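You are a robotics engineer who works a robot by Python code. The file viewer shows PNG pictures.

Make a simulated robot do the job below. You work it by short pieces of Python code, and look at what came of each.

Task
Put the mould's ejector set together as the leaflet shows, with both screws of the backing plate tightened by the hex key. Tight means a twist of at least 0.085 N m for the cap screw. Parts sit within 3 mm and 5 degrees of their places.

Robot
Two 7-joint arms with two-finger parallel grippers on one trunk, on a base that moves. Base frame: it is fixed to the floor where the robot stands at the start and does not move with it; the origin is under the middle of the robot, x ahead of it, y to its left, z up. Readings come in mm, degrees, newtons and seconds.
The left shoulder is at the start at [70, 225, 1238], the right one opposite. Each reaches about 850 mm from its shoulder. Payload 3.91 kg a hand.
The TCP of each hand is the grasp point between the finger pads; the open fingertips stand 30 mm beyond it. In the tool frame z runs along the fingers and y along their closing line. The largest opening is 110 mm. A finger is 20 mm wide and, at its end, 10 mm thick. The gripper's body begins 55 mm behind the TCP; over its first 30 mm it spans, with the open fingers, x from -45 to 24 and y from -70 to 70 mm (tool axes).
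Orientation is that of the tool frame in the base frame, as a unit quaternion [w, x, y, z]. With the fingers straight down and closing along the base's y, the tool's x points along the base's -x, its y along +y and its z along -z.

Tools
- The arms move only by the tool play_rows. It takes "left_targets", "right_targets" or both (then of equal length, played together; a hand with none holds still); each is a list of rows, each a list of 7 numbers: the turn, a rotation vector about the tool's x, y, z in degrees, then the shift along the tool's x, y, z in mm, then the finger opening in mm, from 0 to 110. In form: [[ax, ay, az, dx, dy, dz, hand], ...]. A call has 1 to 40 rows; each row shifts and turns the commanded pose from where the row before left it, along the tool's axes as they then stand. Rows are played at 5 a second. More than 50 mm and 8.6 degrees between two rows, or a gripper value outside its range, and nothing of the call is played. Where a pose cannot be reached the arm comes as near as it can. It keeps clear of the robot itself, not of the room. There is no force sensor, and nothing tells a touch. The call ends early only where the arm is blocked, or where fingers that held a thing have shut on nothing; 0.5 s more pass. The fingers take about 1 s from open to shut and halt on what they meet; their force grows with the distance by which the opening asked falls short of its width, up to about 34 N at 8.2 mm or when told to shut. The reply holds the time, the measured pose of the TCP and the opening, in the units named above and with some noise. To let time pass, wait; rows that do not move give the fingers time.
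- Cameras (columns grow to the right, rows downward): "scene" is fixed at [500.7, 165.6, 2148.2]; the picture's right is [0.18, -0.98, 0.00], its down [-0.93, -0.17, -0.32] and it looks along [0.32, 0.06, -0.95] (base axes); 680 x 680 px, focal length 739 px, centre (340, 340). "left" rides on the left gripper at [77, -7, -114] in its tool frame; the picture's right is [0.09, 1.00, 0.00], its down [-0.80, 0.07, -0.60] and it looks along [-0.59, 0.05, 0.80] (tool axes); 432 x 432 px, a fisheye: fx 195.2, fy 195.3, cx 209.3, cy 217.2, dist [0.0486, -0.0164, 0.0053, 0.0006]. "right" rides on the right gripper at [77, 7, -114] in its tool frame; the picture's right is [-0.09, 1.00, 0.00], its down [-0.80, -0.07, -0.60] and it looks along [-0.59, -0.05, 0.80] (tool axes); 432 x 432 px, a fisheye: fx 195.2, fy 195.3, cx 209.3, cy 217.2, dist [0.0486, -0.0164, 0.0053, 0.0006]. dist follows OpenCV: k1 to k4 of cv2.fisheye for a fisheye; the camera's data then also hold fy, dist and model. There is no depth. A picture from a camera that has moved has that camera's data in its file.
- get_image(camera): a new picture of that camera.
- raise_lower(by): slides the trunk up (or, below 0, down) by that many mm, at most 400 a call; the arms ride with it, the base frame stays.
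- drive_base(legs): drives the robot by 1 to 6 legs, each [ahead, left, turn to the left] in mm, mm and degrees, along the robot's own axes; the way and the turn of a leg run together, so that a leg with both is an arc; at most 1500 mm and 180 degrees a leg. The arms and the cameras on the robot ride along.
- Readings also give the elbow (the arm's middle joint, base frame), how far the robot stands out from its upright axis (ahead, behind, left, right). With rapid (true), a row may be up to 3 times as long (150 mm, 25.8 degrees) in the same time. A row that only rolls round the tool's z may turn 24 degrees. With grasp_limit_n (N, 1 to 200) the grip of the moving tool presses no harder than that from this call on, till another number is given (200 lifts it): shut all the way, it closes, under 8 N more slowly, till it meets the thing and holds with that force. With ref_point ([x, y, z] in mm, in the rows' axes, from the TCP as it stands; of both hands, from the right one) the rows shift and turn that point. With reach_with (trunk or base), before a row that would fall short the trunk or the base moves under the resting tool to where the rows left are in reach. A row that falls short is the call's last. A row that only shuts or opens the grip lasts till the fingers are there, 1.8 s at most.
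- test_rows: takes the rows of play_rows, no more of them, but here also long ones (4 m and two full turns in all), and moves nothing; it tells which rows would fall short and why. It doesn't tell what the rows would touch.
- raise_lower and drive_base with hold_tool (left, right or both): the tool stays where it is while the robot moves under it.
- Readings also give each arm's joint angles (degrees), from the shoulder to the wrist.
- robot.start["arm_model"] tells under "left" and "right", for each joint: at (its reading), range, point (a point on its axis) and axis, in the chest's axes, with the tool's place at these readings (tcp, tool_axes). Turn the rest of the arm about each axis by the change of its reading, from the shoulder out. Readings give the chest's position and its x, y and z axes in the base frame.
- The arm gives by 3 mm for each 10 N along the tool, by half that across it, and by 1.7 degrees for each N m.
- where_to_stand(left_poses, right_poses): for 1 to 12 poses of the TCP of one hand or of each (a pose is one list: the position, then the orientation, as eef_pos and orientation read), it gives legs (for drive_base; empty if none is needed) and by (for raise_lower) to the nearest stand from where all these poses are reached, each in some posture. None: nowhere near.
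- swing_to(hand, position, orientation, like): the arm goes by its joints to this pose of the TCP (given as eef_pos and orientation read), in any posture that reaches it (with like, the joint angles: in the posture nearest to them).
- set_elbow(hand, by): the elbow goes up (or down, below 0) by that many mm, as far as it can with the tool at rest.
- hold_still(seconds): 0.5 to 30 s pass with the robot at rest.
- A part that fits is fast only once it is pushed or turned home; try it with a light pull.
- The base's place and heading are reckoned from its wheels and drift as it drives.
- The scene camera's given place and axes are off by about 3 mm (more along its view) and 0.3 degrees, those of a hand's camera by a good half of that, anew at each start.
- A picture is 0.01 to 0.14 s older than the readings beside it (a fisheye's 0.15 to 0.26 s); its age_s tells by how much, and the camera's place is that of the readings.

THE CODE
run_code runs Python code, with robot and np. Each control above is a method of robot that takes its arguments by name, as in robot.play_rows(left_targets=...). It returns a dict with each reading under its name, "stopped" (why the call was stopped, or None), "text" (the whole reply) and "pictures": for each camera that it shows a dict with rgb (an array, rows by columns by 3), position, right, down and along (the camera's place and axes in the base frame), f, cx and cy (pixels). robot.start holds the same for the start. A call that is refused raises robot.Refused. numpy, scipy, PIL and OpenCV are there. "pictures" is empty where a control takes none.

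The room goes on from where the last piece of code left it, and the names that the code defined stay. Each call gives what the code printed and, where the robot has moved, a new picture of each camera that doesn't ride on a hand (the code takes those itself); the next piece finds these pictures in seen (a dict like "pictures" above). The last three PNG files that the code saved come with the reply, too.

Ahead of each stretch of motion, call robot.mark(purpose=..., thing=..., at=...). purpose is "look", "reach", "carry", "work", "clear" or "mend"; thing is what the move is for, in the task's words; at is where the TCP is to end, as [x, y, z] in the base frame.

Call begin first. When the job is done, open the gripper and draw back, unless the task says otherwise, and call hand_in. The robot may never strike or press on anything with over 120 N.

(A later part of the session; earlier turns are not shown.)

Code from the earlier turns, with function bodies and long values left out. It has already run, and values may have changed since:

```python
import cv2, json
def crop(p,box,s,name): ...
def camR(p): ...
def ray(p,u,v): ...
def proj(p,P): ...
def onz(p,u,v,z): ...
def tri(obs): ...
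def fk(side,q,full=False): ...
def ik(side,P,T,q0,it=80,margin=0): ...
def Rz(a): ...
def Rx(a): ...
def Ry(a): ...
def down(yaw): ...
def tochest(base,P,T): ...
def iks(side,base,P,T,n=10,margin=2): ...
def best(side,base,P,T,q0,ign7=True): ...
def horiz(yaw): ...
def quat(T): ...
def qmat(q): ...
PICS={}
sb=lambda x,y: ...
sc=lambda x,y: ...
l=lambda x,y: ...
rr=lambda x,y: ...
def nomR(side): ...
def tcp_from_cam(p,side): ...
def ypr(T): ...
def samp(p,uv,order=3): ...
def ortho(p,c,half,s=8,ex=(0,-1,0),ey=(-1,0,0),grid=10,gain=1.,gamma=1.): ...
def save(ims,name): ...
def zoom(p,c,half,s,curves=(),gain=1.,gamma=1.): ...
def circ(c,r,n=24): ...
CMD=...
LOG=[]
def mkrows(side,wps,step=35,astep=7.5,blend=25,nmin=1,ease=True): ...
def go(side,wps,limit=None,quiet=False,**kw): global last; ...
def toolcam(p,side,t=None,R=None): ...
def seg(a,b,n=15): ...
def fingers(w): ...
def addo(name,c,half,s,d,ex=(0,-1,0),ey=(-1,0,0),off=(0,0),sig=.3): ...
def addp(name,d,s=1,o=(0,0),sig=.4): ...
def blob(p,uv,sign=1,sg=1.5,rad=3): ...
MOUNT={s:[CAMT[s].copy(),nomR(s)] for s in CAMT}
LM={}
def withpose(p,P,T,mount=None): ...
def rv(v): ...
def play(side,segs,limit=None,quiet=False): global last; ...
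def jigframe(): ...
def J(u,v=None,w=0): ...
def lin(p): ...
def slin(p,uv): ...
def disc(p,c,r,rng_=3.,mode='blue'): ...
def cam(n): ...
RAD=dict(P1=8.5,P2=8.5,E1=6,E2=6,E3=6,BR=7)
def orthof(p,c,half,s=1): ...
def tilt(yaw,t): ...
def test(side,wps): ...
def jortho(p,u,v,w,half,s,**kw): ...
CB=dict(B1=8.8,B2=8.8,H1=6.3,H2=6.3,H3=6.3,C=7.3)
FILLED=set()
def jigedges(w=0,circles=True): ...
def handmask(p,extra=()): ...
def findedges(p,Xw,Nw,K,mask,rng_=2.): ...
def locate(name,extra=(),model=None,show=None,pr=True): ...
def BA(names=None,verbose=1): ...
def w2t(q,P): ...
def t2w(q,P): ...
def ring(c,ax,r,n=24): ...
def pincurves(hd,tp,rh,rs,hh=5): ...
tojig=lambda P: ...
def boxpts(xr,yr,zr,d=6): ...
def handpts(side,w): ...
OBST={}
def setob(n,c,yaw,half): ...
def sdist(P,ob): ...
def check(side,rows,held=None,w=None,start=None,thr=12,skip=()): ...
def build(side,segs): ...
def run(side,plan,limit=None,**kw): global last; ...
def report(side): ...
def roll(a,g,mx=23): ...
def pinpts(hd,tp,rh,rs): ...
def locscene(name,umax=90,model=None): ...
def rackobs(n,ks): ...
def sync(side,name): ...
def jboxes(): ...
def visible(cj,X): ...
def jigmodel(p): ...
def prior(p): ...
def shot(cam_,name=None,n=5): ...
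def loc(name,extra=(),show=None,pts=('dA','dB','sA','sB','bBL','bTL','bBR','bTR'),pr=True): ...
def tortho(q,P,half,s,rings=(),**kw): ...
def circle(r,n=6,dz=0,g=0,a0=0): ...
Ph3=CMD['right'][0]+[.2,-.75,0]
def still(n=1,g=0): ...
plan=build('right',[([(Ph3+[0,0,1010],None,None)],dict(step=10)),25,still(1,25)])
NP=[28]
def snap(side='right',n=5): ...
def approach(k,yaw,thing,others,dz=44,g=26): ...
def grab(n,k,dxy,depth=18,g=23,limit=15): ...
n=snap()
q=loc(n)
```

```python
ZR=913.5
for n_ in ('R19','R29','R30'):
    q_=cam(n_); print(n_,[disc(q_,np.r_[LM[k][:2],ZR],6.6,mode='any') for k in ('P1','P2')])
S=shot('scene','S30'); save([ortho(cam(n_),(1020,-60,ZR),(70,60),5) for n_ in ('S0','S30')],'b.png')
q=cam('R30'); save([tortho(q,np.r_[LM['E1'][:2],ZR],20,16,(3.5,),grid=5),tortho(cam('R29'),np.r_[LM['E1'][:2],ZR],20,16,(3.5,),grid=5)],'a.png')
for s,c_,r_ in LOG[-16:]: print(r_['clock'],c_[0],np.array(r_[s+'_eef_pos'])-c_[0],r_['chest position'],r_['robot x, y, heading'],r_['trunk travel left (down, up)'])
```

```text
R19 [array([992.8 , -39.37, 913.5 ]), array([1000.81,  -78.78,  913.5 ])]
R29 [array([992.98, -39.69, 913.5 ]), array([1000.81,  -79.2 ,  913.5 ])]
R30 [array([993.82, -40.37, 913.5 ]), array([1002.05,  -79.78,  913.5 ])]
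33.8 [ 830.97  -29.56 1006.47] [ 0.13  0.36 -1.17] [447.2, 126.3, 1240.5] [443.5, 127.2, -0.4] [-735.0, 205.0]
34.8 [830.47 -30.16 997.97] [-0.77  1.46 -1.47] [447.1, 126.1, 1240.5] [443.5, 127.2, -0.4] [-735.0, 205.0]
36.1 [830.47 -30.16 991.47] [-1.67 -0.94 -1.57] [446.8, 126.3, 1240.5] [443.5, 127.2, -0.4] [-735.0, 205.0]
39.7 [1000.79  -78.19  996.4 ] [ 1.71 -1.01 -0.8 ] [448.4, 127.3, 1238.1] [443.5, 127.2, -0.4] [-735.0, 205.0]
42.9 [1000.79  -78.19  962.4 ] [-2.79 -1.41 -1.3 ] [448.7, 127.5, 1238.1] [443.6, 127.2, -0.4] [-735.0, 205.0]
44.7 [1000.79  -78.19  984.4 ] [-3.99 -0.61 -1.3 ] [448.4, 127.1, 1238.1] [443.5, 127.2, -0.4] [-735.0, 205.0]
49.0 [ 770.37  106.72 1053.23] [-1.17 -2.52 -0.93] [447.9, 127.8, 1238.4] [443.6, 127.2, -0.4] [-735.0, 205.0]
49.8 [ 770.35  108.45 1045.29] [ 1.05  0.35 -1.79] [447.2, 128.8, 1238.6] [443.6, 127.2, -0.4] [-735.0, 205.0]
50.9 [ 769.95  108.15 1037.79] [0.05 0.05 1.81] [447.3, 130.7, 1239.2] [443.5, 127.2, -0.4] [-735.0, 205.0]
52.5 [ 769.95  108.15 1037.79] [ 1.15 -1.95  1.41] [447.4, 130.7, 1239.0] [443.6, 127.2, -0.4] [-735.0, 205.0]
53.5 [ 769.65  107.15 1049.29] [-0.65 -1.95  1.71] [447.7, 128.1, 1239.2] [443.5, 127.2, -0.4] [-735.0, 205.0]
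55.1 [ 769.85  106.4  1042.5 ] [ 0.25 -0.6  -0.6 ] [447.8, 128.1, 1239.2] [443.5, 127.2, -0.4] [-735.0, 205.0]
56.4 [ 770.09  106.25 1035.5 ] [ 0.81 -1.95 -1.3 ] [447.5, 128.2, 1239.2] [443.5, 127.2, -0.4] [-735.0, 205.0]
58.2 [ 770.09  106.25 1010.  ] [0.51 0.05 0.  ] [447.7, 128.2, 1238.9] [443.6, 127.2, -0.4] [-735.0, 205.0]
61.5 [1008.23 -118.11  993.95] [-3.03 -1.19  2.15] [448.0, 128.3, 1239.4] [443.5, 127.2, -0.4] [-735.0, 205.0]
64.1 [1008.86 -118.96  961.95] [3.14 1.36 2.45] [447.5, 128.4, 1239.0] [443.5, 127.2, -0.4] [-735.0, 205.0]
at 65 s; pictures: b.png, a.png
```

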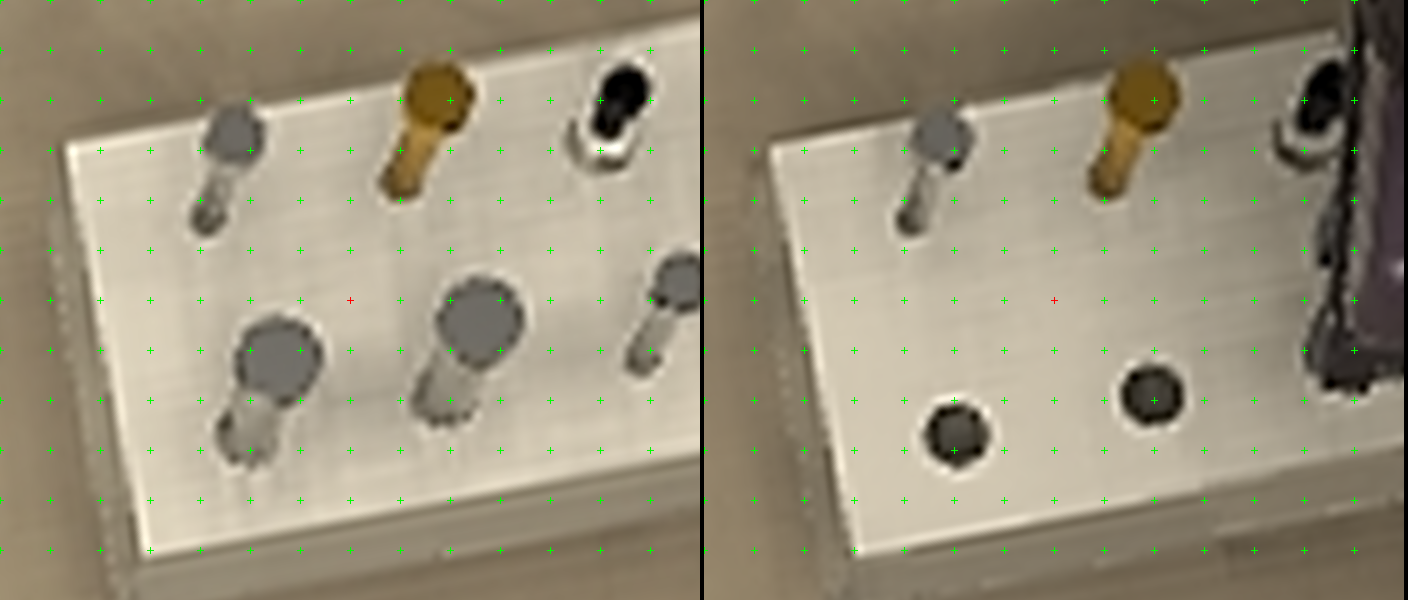

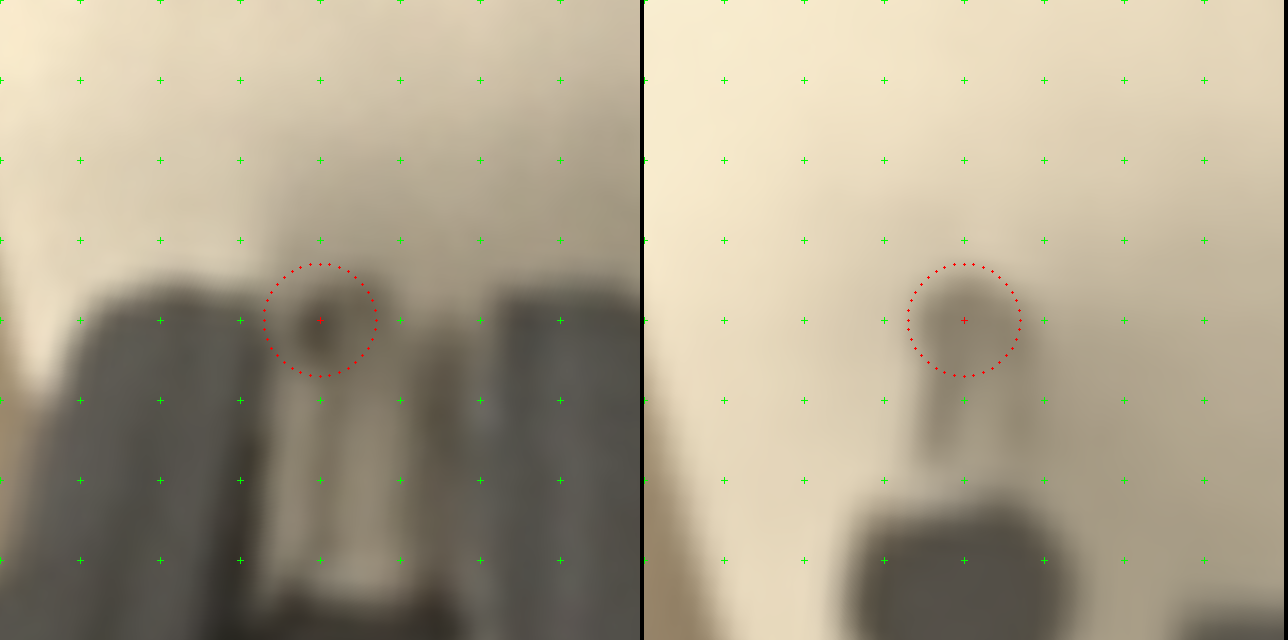

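```python
LM['hP1']=np.array([992.9,-39.5,ZR]); LM['hP2']=np.array([1000.8,-79.,ZR]); RAD['hP1']=RAD['hP2']=6.6
def carry(k,hole,thing,tp,first=(0,0,0),yaw=None,gap=7):
    P,T,_=CMD['right']; T1=T if yaw is None else down(yaw); h=J(hole); Ph=h+[0,0,gap]-T1@tp; G=P+first
    plan=build('right',[([(G+[0,0,3],T,None),(G+[0,0,14],T,None)],dict(step=6,ease=False,blend=1)),([((G[0],G[1],Ph[2]+12),T,None),(Ph+[0,0,12],T1,None),(Ph,T1,None)],dict(step=28,blend=28)),still(2)])
    OBST.pop(k,None); o=check('right',plan[0],pinpts(tp*[1,1,0]+[0,0,12],tp,7,4),w=12,skip=('rack',)); assert all(v[0]>3.5 for v in o.values())
    robot.mark(purpose='carry',thing=thing,at=(h+[0,0,36]).tolist()); r=run('right',plan); return h,Ph
tp=np.array([-1.5,0,79.]); hd=np.array([-1.8,0,13])
CMD['right'][0]=np.array([1012.1,-116.2,962.3])
h,Ph=carry('E1','H1','first thin pin',tp,first=np.array([-3.3,0,0]))
n=snap(n=8); ex=[np.vstack(pincurves(hd,tp,8,8))]; q=loc(n,ex); print(t2w(q,tp)-h)
save([zoom(q,(209,170),(40,45),8,gain=1.5),tortho(q,t2w(q,tp-[0,0,.7]),(12,15),24,(3,),grid=2,gain=1.8)],'a.png')
```

```text
rows 20 clearance {('held', 'table'): (4.3, 0), ('held', 'jig'): (7.9, 19), ('held', 'supp'): (8.9, 19)} end [ 815.92   82.41 1055.59]
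right cmd [ 815.92   82.41 1055.59] meas-cmd [-2.32  0.29 -2.39] [-0.15  0.17 -0.11] w 10.7 j [124.5, 21.6, -108.7, 119.5, -69.7, 25.1, -78.3] chest 1239.0 t 69.2
R31 tcp [ 814.09   83.27 1053.9 ] [-95.09  -0.1   -0.2 ] d [-0.3   0.35 -0.32  0.03  0.01 -0.07] n 85 rms 0.26 tcp-cmd [-1.84  0.86 -1.68]
    {'dA': [-0.2, -0.5], 'sA': [-0.1, -0.4], 'bBL': [-0.1, -0.4], 'bTL': [-0.4, 0.1]}
[-2.12  0.75  5.32]
at 69 s; pictures: scene, a.png
```

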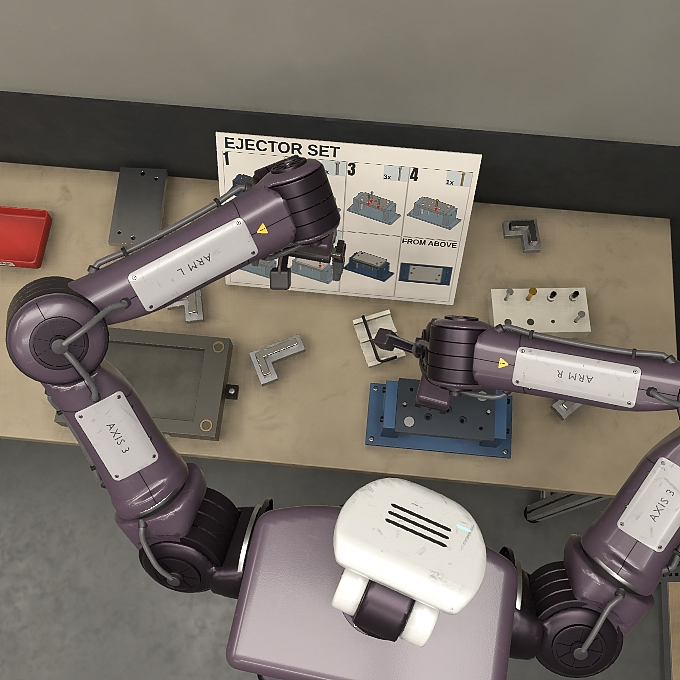

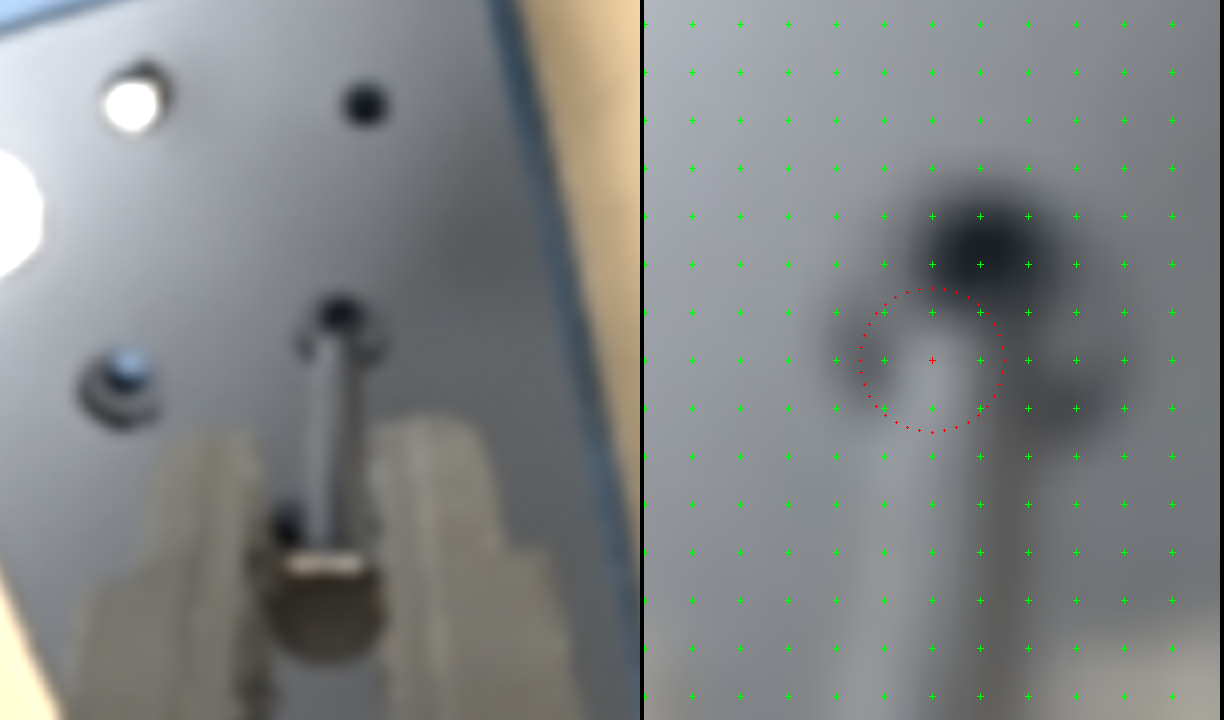

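```python
def stretch(im,lo=.5,hi=99.5):
    a,b=np.percentile(im,[lo,hi]); return (np.clip((im.astype(float)-a)/(b-a),0,1)*255).astype(np.uint8)
def sideview(n,x,z0=10,z1=100,hy=12,s=24,zs=.4,r=3,side='right'):
    tc=toolcam(PICS[n],side,*MOUNT[side]); im=np.ascontiguousarray(stretch(ortho(tc,(x,0,(z0+z1)/2),(hy,(z1-z0)/2*zs),s,ex=(0,1,0),ey=(0,0,-1/zs),grid=0)))
    for z in range(int(z0),int(z1),10):
        row=int((z1-z)*zs*s); cv2.putText(im,str(z),(2,row+4),0,.5,(255,255,0),1)
        for y in (-r,0,r): cv2.drawMarker(im,(int((hy+y)*s),row),(255,0,0),cv2.MARKER_CROSS,7,1)
    return im
save([sideview(n,-1.8),stretch(tortho(q,t2w(q,tp-[0,0,.7]),(12,18),24,(),grid=0))],'a.png')
tc=toolcam(PICS[n],'right',*MOUNT['right']); ys=np.arange(-6,7.1,.5); print(ys)
for z in (45,55,62,72,78):
    Pz=np.stack(np.meshgrid([-1.8],ys,np.arange(z-3,z+3.1),indexing='ij'),-1); v=slin(PICS[n],proj(tc,Pz)).mean((0,2))*1000; print(z,v[:,0].round().astype(int)); print('  ',v[:,2].round().astype(int))
```

```text
[-6.  -5.5 -5.  -4.5 -4.  -3.5 -3.  -2.5 -2.  -1.5 -1.  -0.5  0.   0.5  1.   1.5  2.   2.5  3.   3.5  4.   4.5  5.   5.5  6.   6.5  7. ]
45 [60 59 58 58 58 60 63 69 75 80 79 72 61 50 42 37 36 36 36 38 43 52 64 75 83 88 90]
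   [65 65 66 66 67 68 71 76 83 88 87 81 69 56 46 39 35 33 32 34 40 49 61 71 77 79 79]
55 [67 65 65 65 65 65 68 72 77 81 82 78 71 62 54 47 41 35 31 31 34 40 46 51 55 57 58]
   [78 76 75 74 73 73 74 77 82 86 87 84 77 69 60 52 43 36 31 30 34 40 47 53 56 58 59]
62 [71 70 69 68 68 68 69 72 76 81 81 78 73 66 59 51 43 36 31 29 31 36 41 45 47 47 48]
   [83 81 80 79 78 78 78 79 83 87 88 86 81 75 66 56 46 36 30 28 31 37 44 49 52 53 54]
72 [75 74 74 72 69 66 64 65 69 75 80 82 79 72 62 51 41 33 27 24 22 22 23 24 26 29 33]
   [87 86 86 84 81 77 75 76 80 87 93 95 92 84 72 58 45 35 29 25 23 24 25 27 30 34 39]
78 [79 75 70 62 52 44 37 36 42 53 66 75 77 71 60 48 36 28 22 19 19 21 23 25 26 27 28]
   [91 87 81 72 61 51 45 44 50 63 76 87 88 82 69 55 42 32 25 22 21 24 27 29 31 32 33]
at 69 s; pictures: a.png
```

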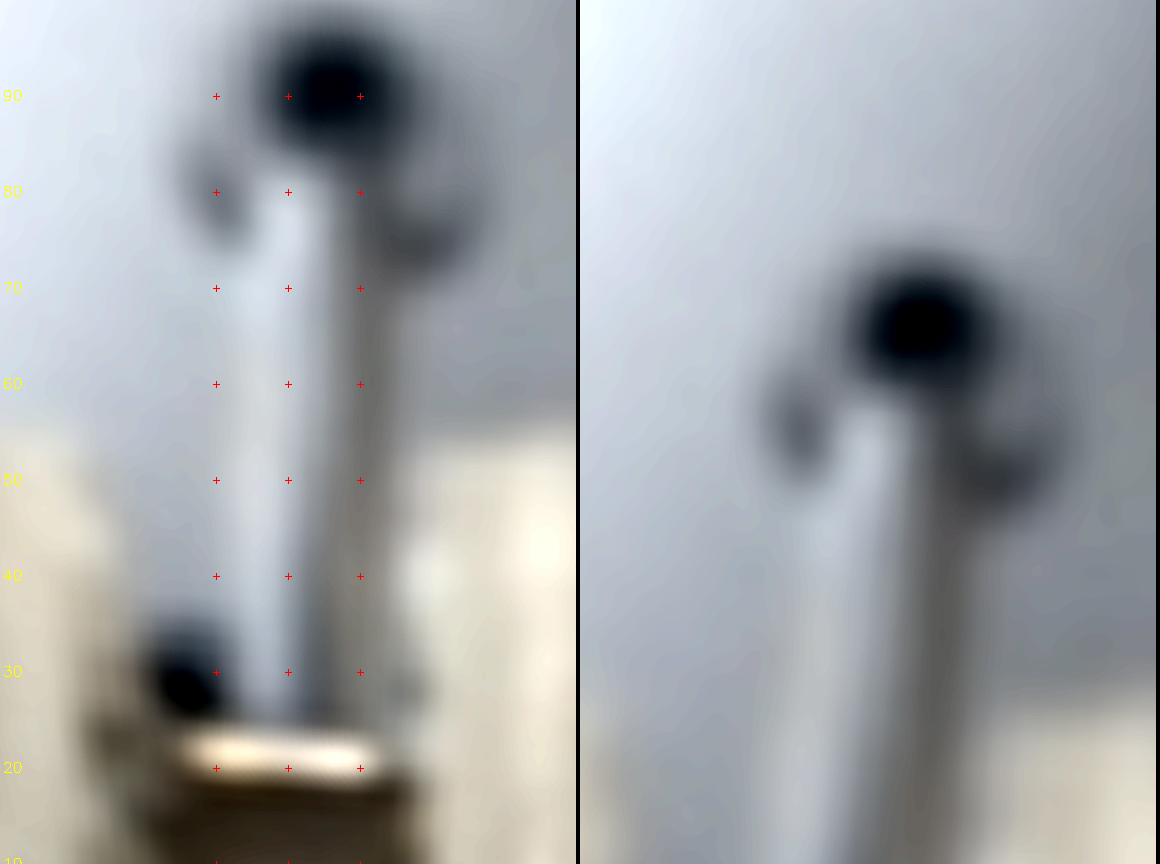

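```python
def dip(n,h,tp,z=-2.5,gain=.8):
    q=cam(n); d=t2w(q,tp)-h; P,T,_=CMD['right']; P1=P-np.r_[d[:2]*gain,0]
    run('right',build('right',[([(P1+[0,0,min(0,2-d[2])],T,None),(P1+[0,0,z-d[2]],T,None)],dict(step=4,blend=1,ease=False)),still(1)]))
    n=snap(); q=loc(n,ex); d=t2w(q,tp)-h; print('tip-hole',d); return n,d
def feed(n,h,tp,tw=-16,z=-10,gain=.6):
    q=cam(n); d=t2w(q,tp)-h; P,T,_=CMD['right']; tip=P+T@tp-np.r_[d[:2]*gain,0]; T1=Rz(tw)@T
    run('right',build('right',[([(tip-T@tp+[0,0,-.5],T,None)],dict(step=3)),([(tip-T1@tp+[0,0,z-d[2]],T1,None)],dict(step=2)),still(1)]))
    n2=snap(); q=loc(n2,ex); d=t2w(q,tp)-h; print('tip-hole',d)
    save([zoom(toolcam(PICS[m],'right',*MOUNT['right']),(209,185),(28,38),10,[circ(hd,6)],gain=1.6) for m in (n,n2)],'c.png'); return n2,d
tp=np.array([-1.6,1.6,78.5])
n,d=dip(n,h,tp)
if np.hypot(*d[:2])<1: n,d=feed(n,h,tp)
```

```text
right cmd [ 816.35   82.01 1047.27] meas-cmd [ 0.75  0.29 -2.37] [-0.15  0.17 -0.11] w 10.7 j [124.0, 21.2, -110.2, 119.4, -68.3, 24.0, -78.4] chest 1238.7 t 70.8
R32 tcp [ 815.66   83.11 1045.11] [-95.09  -0.06  -0.21] d [-1.63  0.04 -0.2   0.03  0.03 -0.06] n 80 rms 0.28 tcp-cmd [-0.69  1.1  -2.16]
    {'dA': [-0.1, -0.5], 'sA': [0.0, -0.2], 'bBL': [-0.0, -0.3], 'bTL': [-0.7, 0.2]}
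tip-hole [ 1.03  0.4  -2.98]
at 71 s; pictures: scene
```

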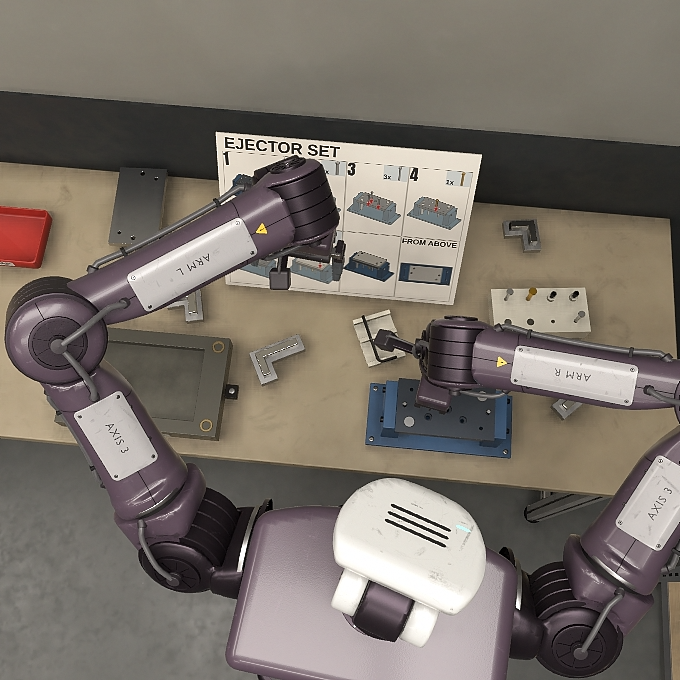

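```python
n,d=feed(n,h,tp,gain=.85)
```

```text
right cmd [ 816.01   82.   1040.25] meas-cmd [0.39 0.1  1.65] [-0.06 -0.32 -0.19] w 10.7 j [121.9, 21.6, -108.8, 119.1, -70.0, 22.3, -62.8] chest 1240.0 t 72.6
R33 tcp [ 816.63   83.74 1043.52] [-111.13    0.12    0.27] d [-1.03  0.64  1.03  0.02  0.01 -0.03] n 89 rms 0.35 tcp-cmd [0.62 1.74 3.27]
    {'dA': [-0.2, -0.2], 'sA': [-0.2, 0.3], 'bBL': [0.3, 0.3], 'bTL': [-0.6, 1.0]}
tip-hole [ 2.16  0.77 -4.56]
at 73 s; pictures: scene, c.png
```

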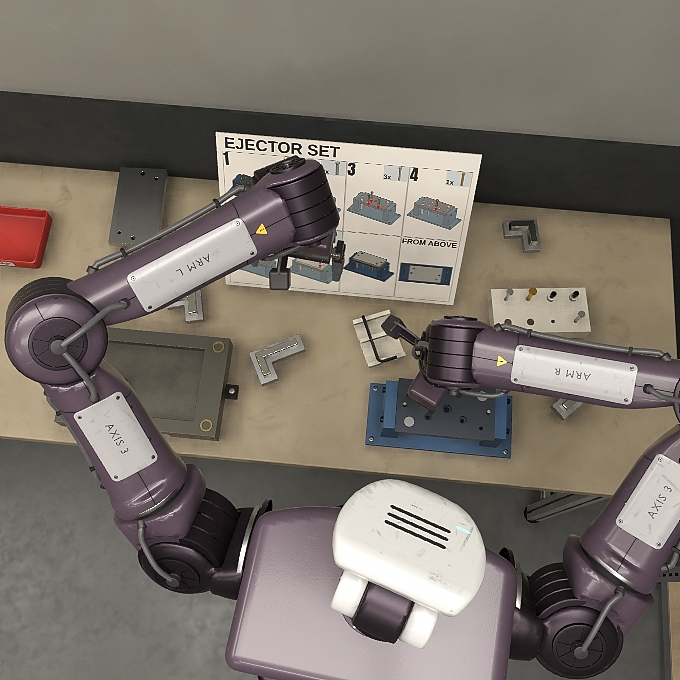

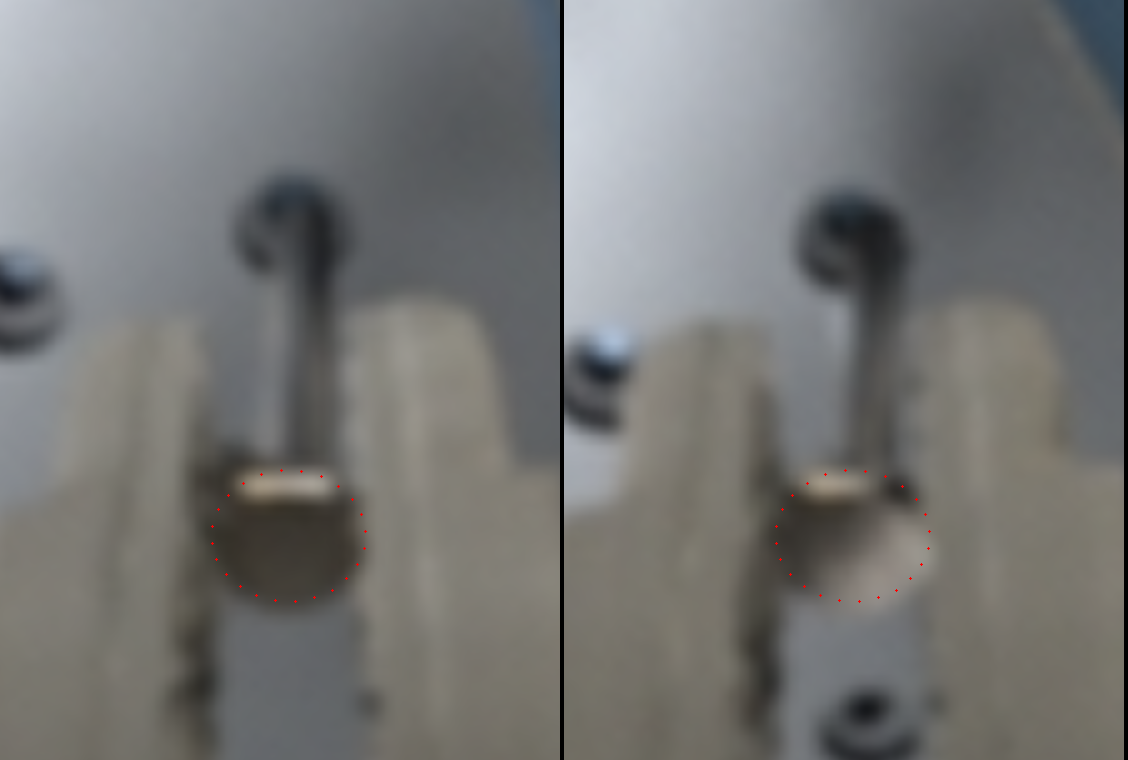

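```python
save([stretch(tortho(cam(m),h+[0,0,-4.5],(10,16),23,(),grid=0)) for m in ('R31','R32','R33')],'b.png')
save([tortho(cam(m),h+[0,0,-4.5],(10,16),23,(3,),grid=2,gain=2.2) for m in ('R31','R32','R33')],'a.png')
save([sideview(m,-1.8,hy=9) for m in ('R31','R32','R33')],'c.png')
```

```text
at 73 s; pictures: b.png, a.png, c.png
```

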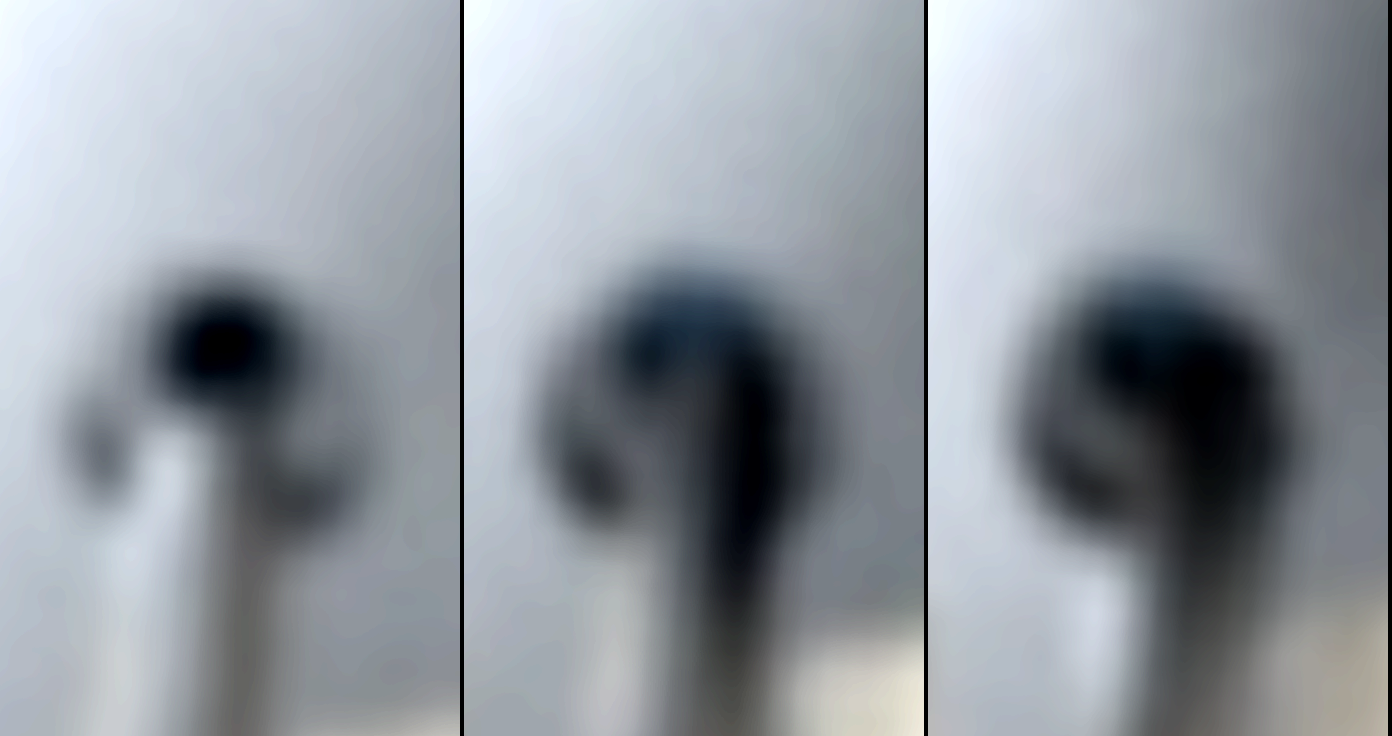

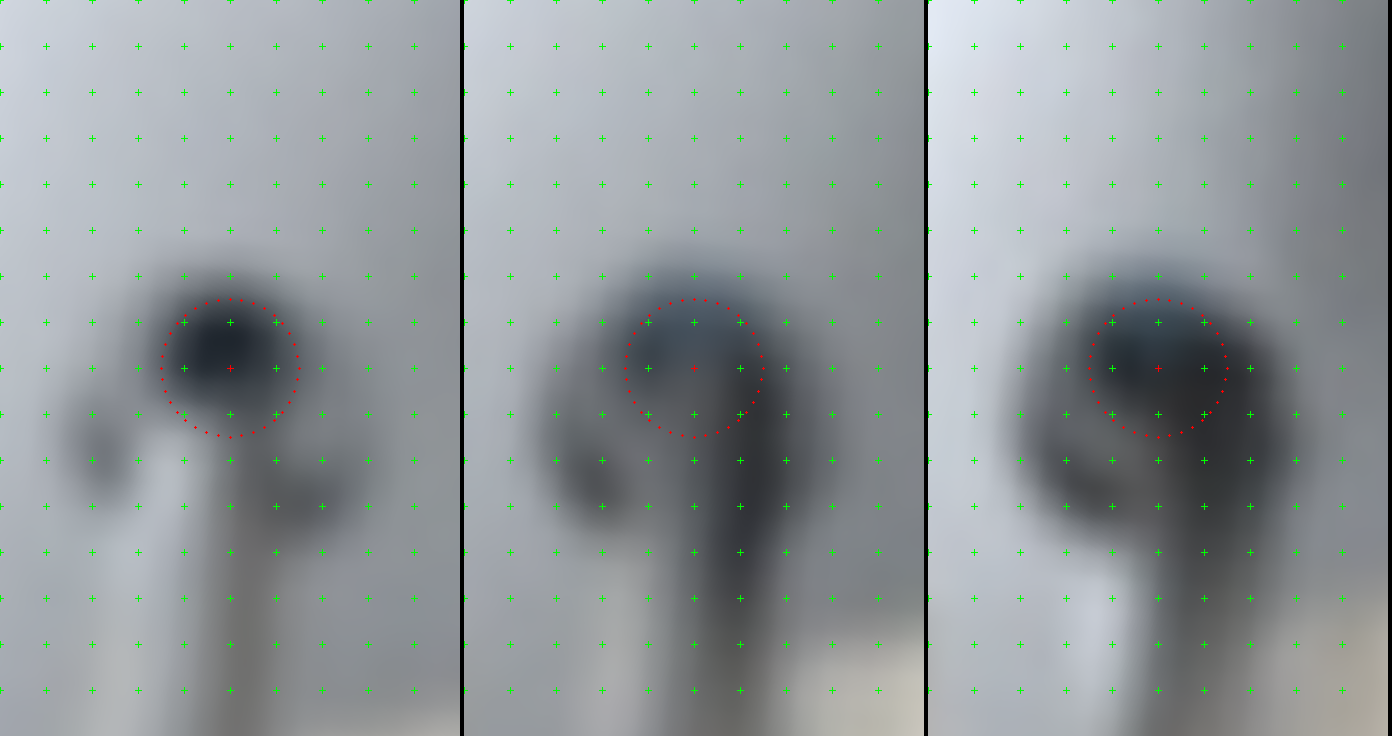

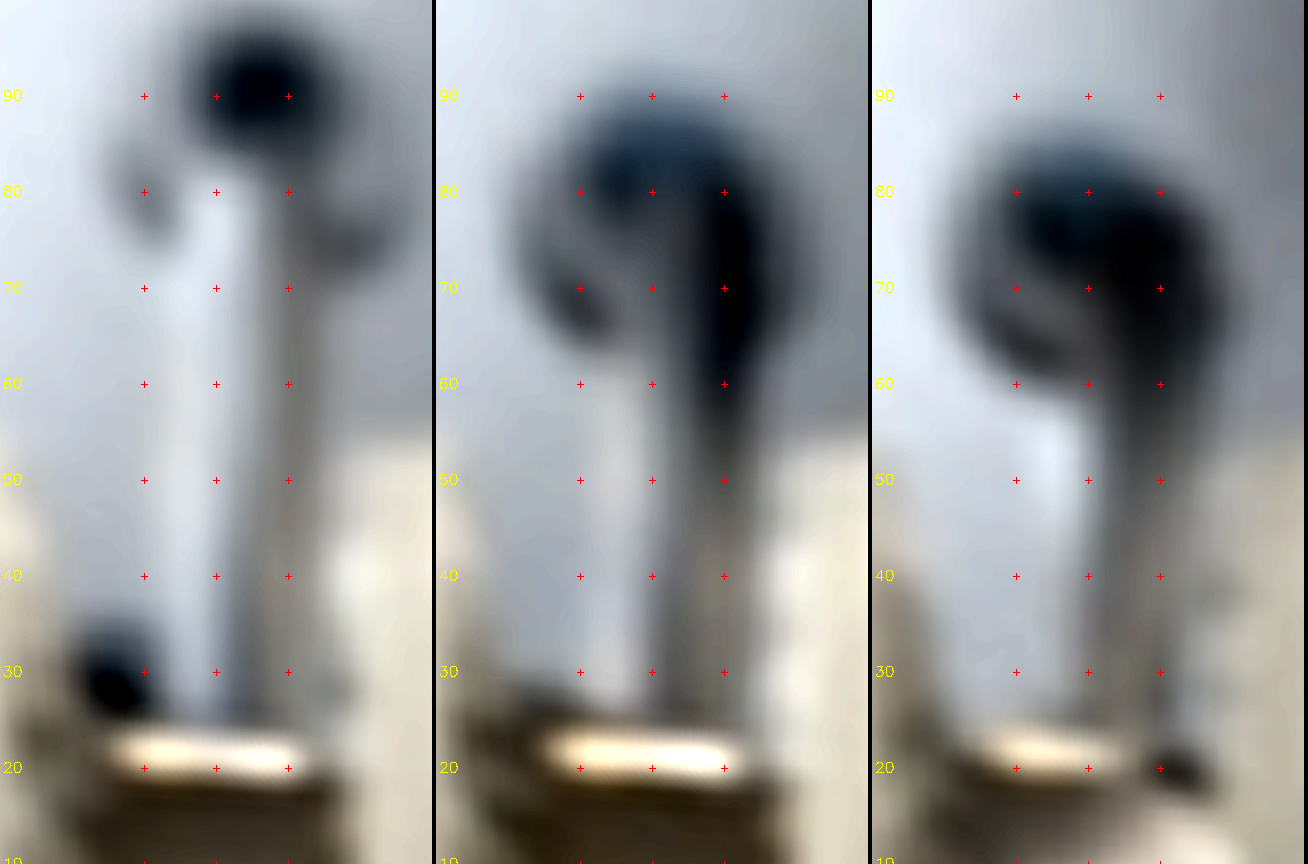

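```python
P,T,_=CMD['right']
robot.mark(purpose='mend',thing='first thin pin',at=(P+[0,0,10]).tolist())
run('right',build('right',[([(P+[0,0,6],T,None),(P+T@[1,-1,0]+[0,0,9],T,None)],dict(step=5,blend=2)),still(1)]))
n=snap(n=10); q=loc(n,ex); print(t2w(q,tp)-h,w2t(q,h+[0,0,-5]))
save([sideview(n,-1.8,hy=9),tortho(q,h+[0,0,-5],(10,16),23,(3,),grid=2,gain=2.2),stretch(tortho(q,h+[0,0,-5],(10,16),23,(),grid=0))],'a.png')
```

```text
right cmd [ 815.43   83.3  1049.25] meas-cmd [ 0.07 -0.4  -0.85] [-0.19 -0.13 -0.03] w 10.7 j [122.6, 21.6, -108.1, 119.3, -70.5, 23.3, -62.6] chest 1239.4 t 73.5
R34 tcp [ 816.56   84.29 1048.13] [-111.      0.01    0.18] d [ 0.61  0.06 -0.64  0.02 -0.04 -0.04] n 93 rms 0.35 tcp-cmd [ 1.13  0.99 -1.11]
    {'dA': [-0.3, -0.1], 'sA': [-0.3, 0.3], 'bBL': [0.0, 0.0], 'bTL': [-0.4, 0.9]}
[1.93 1.23 0.05] [-3.44  0.22 83.55]
at 74 s; pictures: scene, a.png
```

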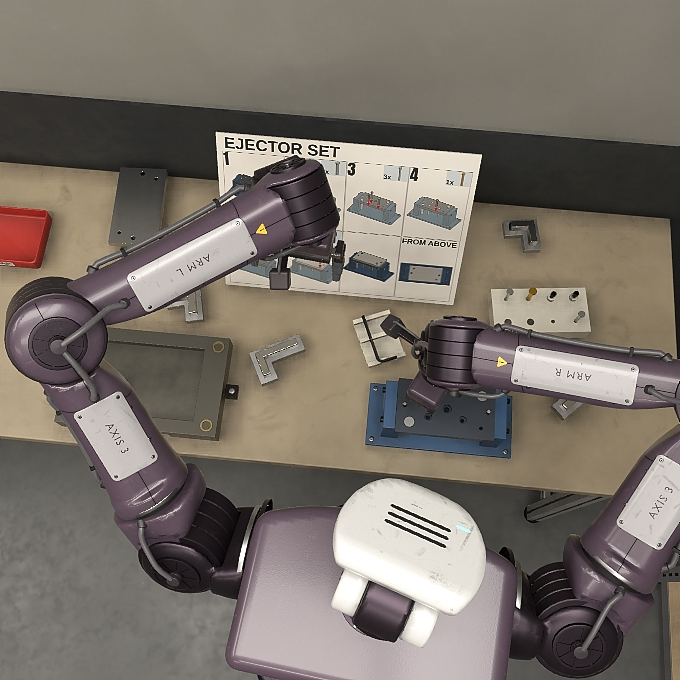

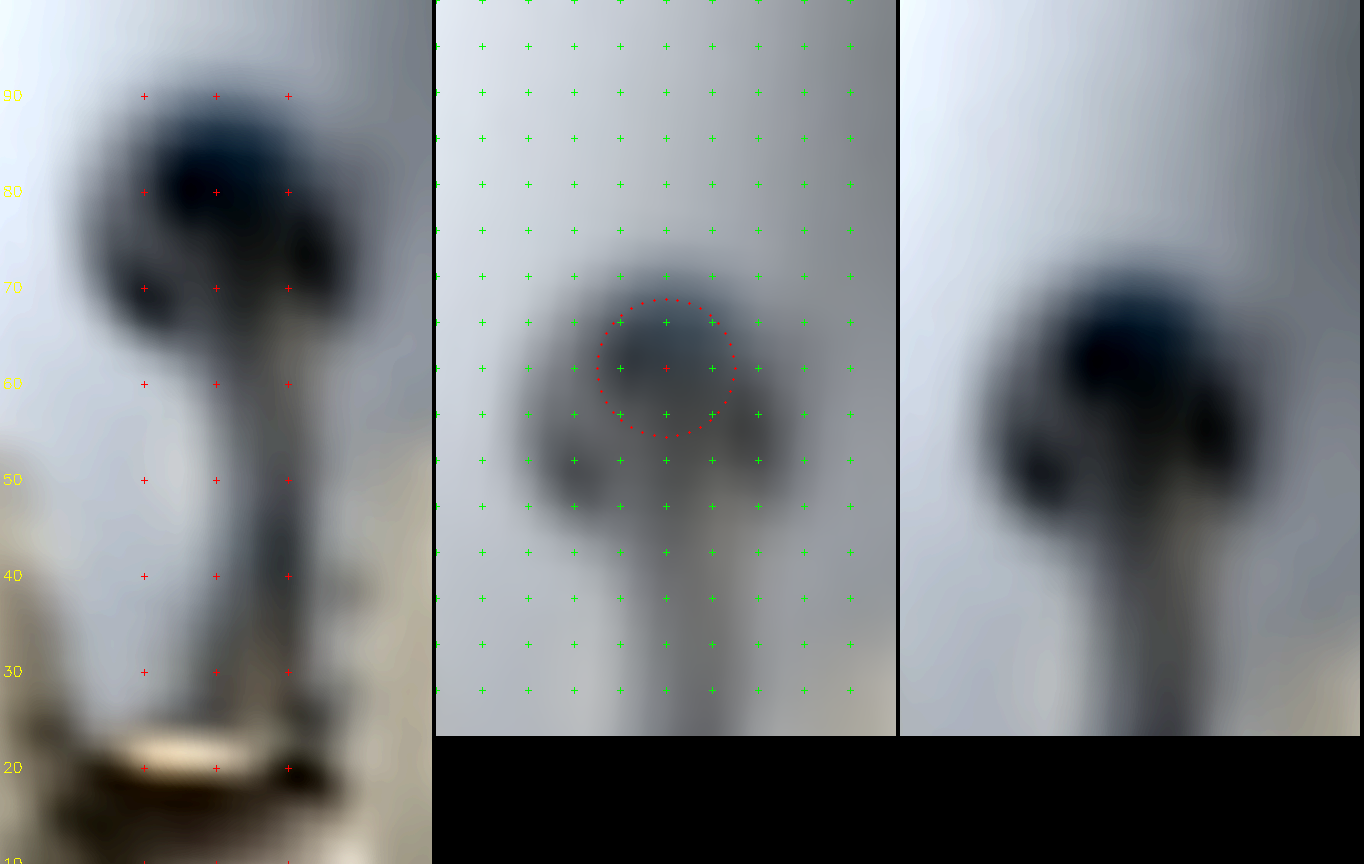

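```python
tp=np.array([-3.7,1.4,78.9]); h=J('H1')+q['T']@[.5,0,0]
robot.mark(purpose='carry',thing='first thin pin',at=(h+[0,0,36]).tolist())
n,d=dip(n,h,tp,z=-2.8,gain=1)
q=cam(n);print(w2t(q,h+[0,0,-5]))
save([sideview(n,-1.8,hy=9),tortho(q,h+[0,0,-5],(10,16),23,(3,),grid=2,gain=2.2),stretch(tortho(q,h+[0,0,-5],(10,16),23,(),grid=0))],'a.png')
```

```text
right cmd [ 814.62   84.42 1046.79] meas-cmd [ 0.58  0.08 -2.19] [-0.09 -0.06  0.06] w 10.7 j [122.1, 21.2, -108.2, 119.3, -70.3, 22.8, -62.4] chest 1239.5 t 74.1
R35 tcp [ 815.33   85.08 1046.03] [-111.     -0.03    0.09] d [-0.43 -0.94  1.46 -0.05 -0.   -0.14] n 73 rms 0.29 tcp-cmd [ 0.71  0.66 -0.76]
    {'dA': [-0.3, -0.6], 'sA': [-0.3, -0.1], 'bBL': [-0.1, -0.3], 'bTL': [-0.6, 0.4]}
tip-hole [-0.55 -0.34 -2.45]
[-3.18  1.79 81.45]
at 74 s; pictures: scene, a.png
```

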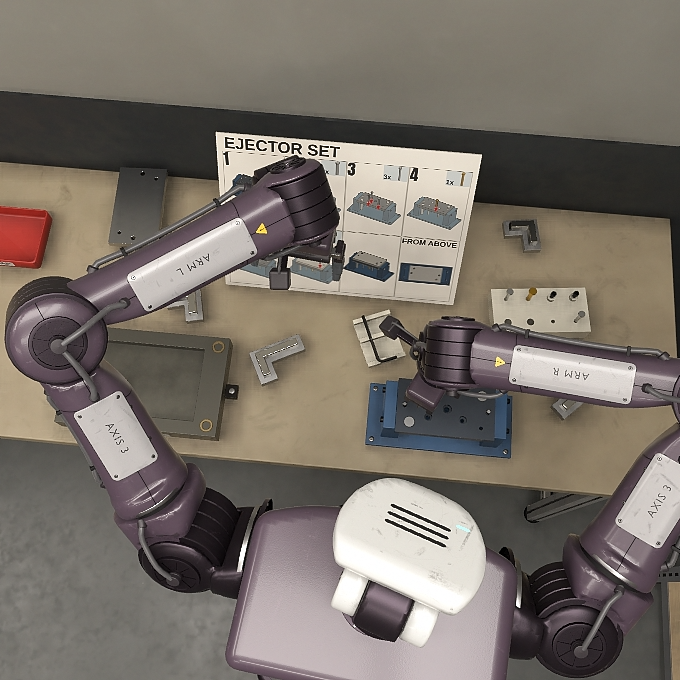

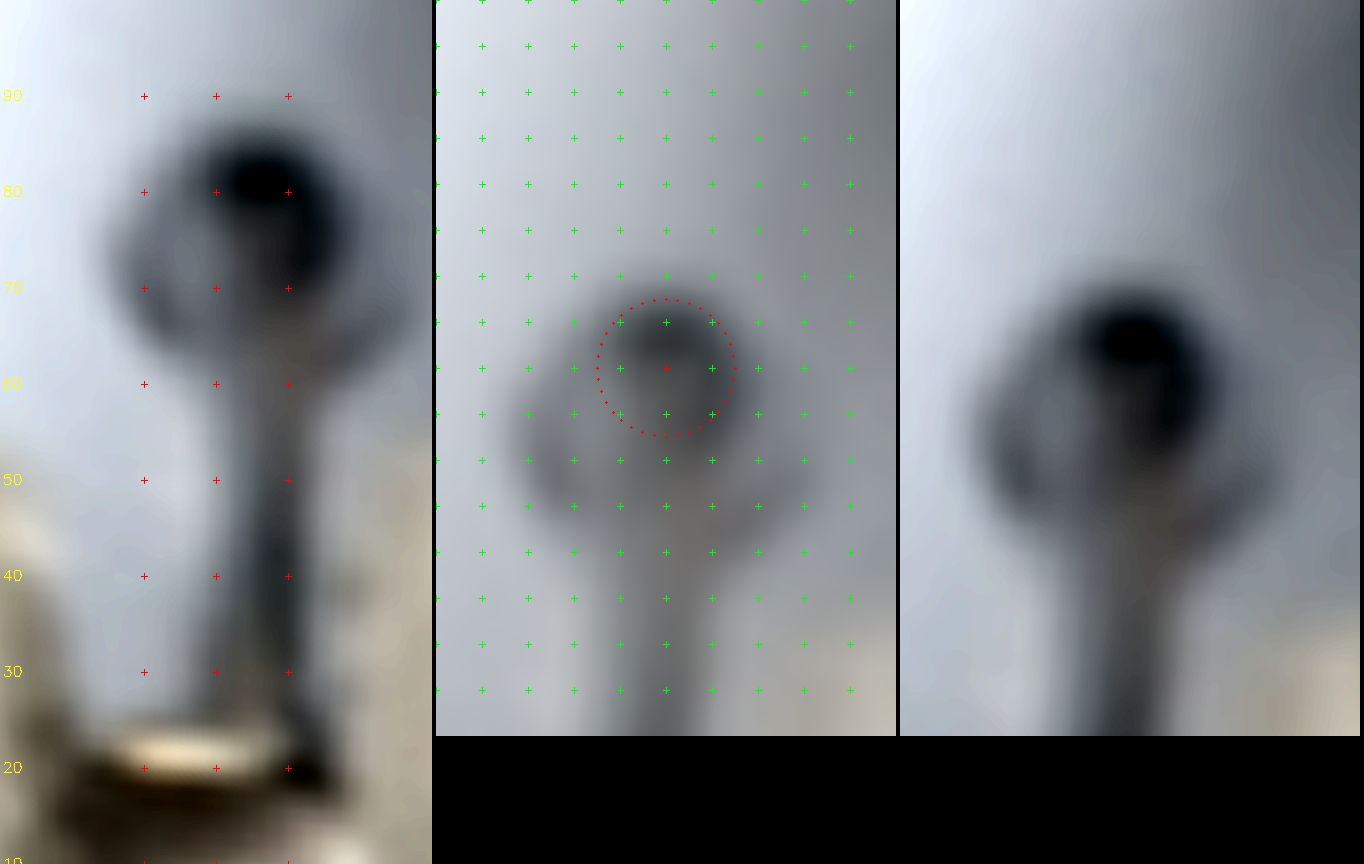

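```python
n,d=feed(n,h,tp,tw=0,z=-9,gain=1.1)
```

```text
right cmd [ 815.22   84.8  1040.24] meas-cmd [ 0.48  0.4  -2.24] [-0.28 -0.19  0.06] w 10.7 j [121.4, 20.9, -108.8, 119.0, -69.9, 21.9, -62.4] chest 1239.5 t 75.7
R36 tcp [ 815.6    85.53 1038.89] [-110.91   -0.1     0.18] d [-1.1  -0.79  0.26  0.01  0.07  0.01] n 69 rms 0.26 tcp-cmd [ 0.37  0.73 -1.36]
    {'dA': [-0.3, -0.4], 'sA': [-0.1, -0.3], 'bBL': [-0.1, -0.3], 'bTL': [-0.3, 0.4]}
tip-hole [-0.21 -0.03 -9.59]
at 76 s; pictures: scene, c.png
```

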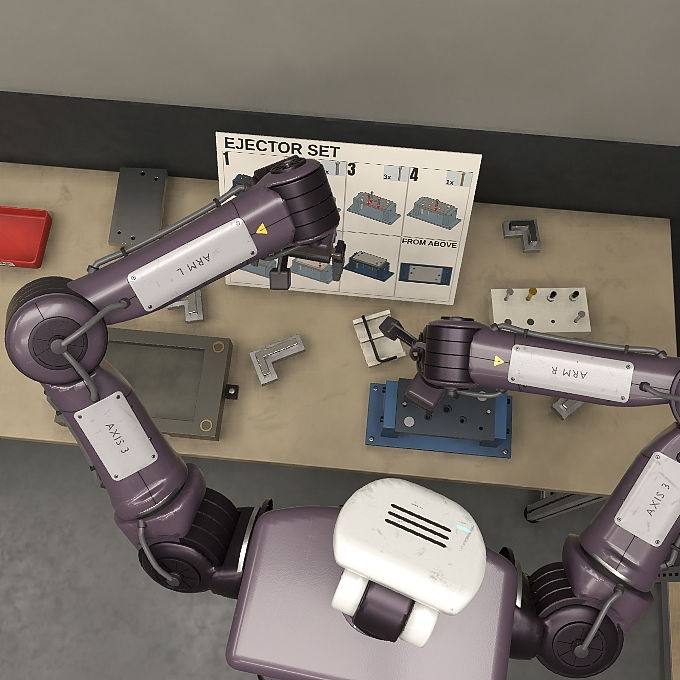

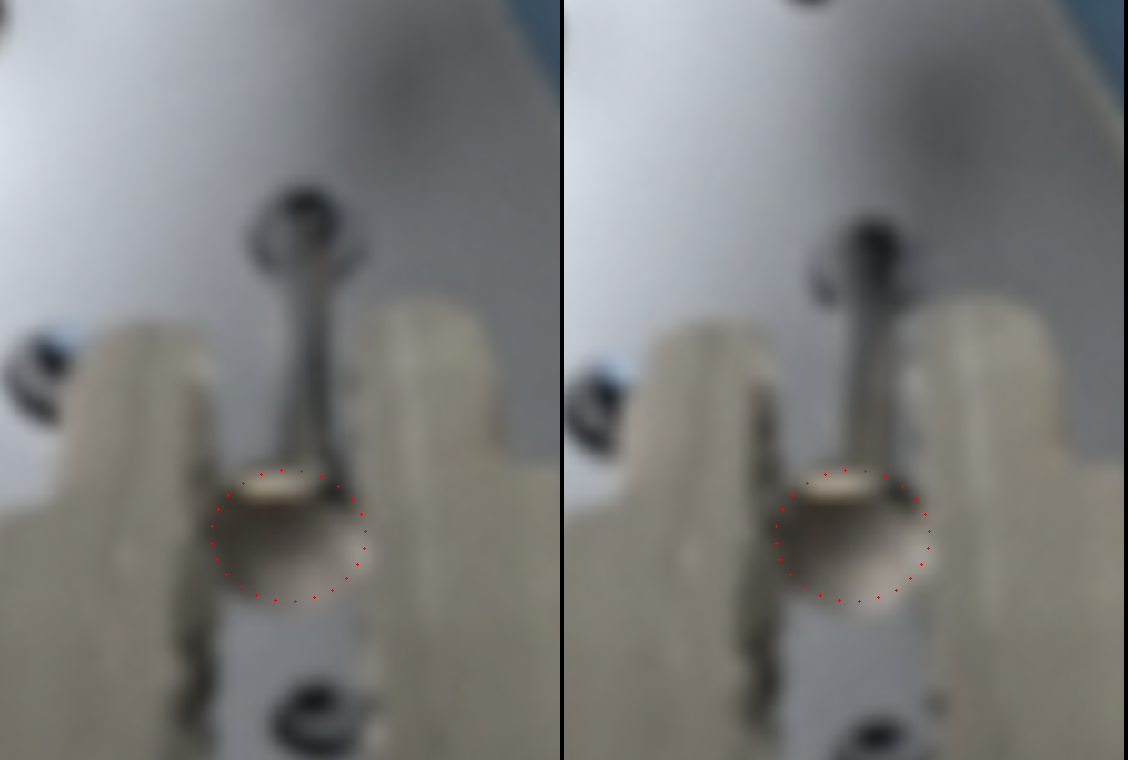

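```python
def finish(n,h,hd,hole,g=23):
    q=cam(n); d=t2w(q,hd)-h; P,T,_=CMD['right']; P1=P-np.r_[d[:2],0]; dz=h[2]+36-q['tcp'][2]
    plan=build('right',[([(P1+[0,0,-4],T,None)],dict(step=3,ease=False)),([(P1+[0,0,dz],T,None)],dict(step=10)),g,still(1,g)]); o=check('right',plan[0],w=g); assert all(v[0]>3 for v in o.values())
    run('right',plan); n=snap(); FILLED.add(hole); q=loc(n); save(zoom(q,(209,170),(80,65),7,[circ(J(hole),CB[hole])],gain=1.3),'a.png'); return n
n=finish(n,h,np.array([-2.2,0,13]),'H1')
```

```text
rows 8 clearance {('fing', 'jig'): (8.2, 5), ('fing', 'supp'): (9.2, 5)} end [ 816.35   82.74 1006.94]
right cmd [ 816.35   82.74 1006.94] meas-cmd [ 0.15 -0.94 -3.24] [-0.25 -0.04  0.06] w 22.9 j [118.2, 20.2, -112.4, 119.0, -67.0, 17.1, -62.5] chest 1239.8 t 77.8
R37 tcp [ 816.98   83.12 1005.66] [-110.92   -0.16    0.12] d [-0.39  0.42  1.62  0.02 -0.01 -0.  ] n 67 rms 0.39 tcp-cmd [ 0.62  0.38 -1.28]
    {'dA': [-0.3, -0.0], 'sA': [-0.2, 0.3], 'bBL': [0.2, 0.3], 'bTL': [-0.4, 1.3]}
at 78 s; pictures: scene, a.png
```

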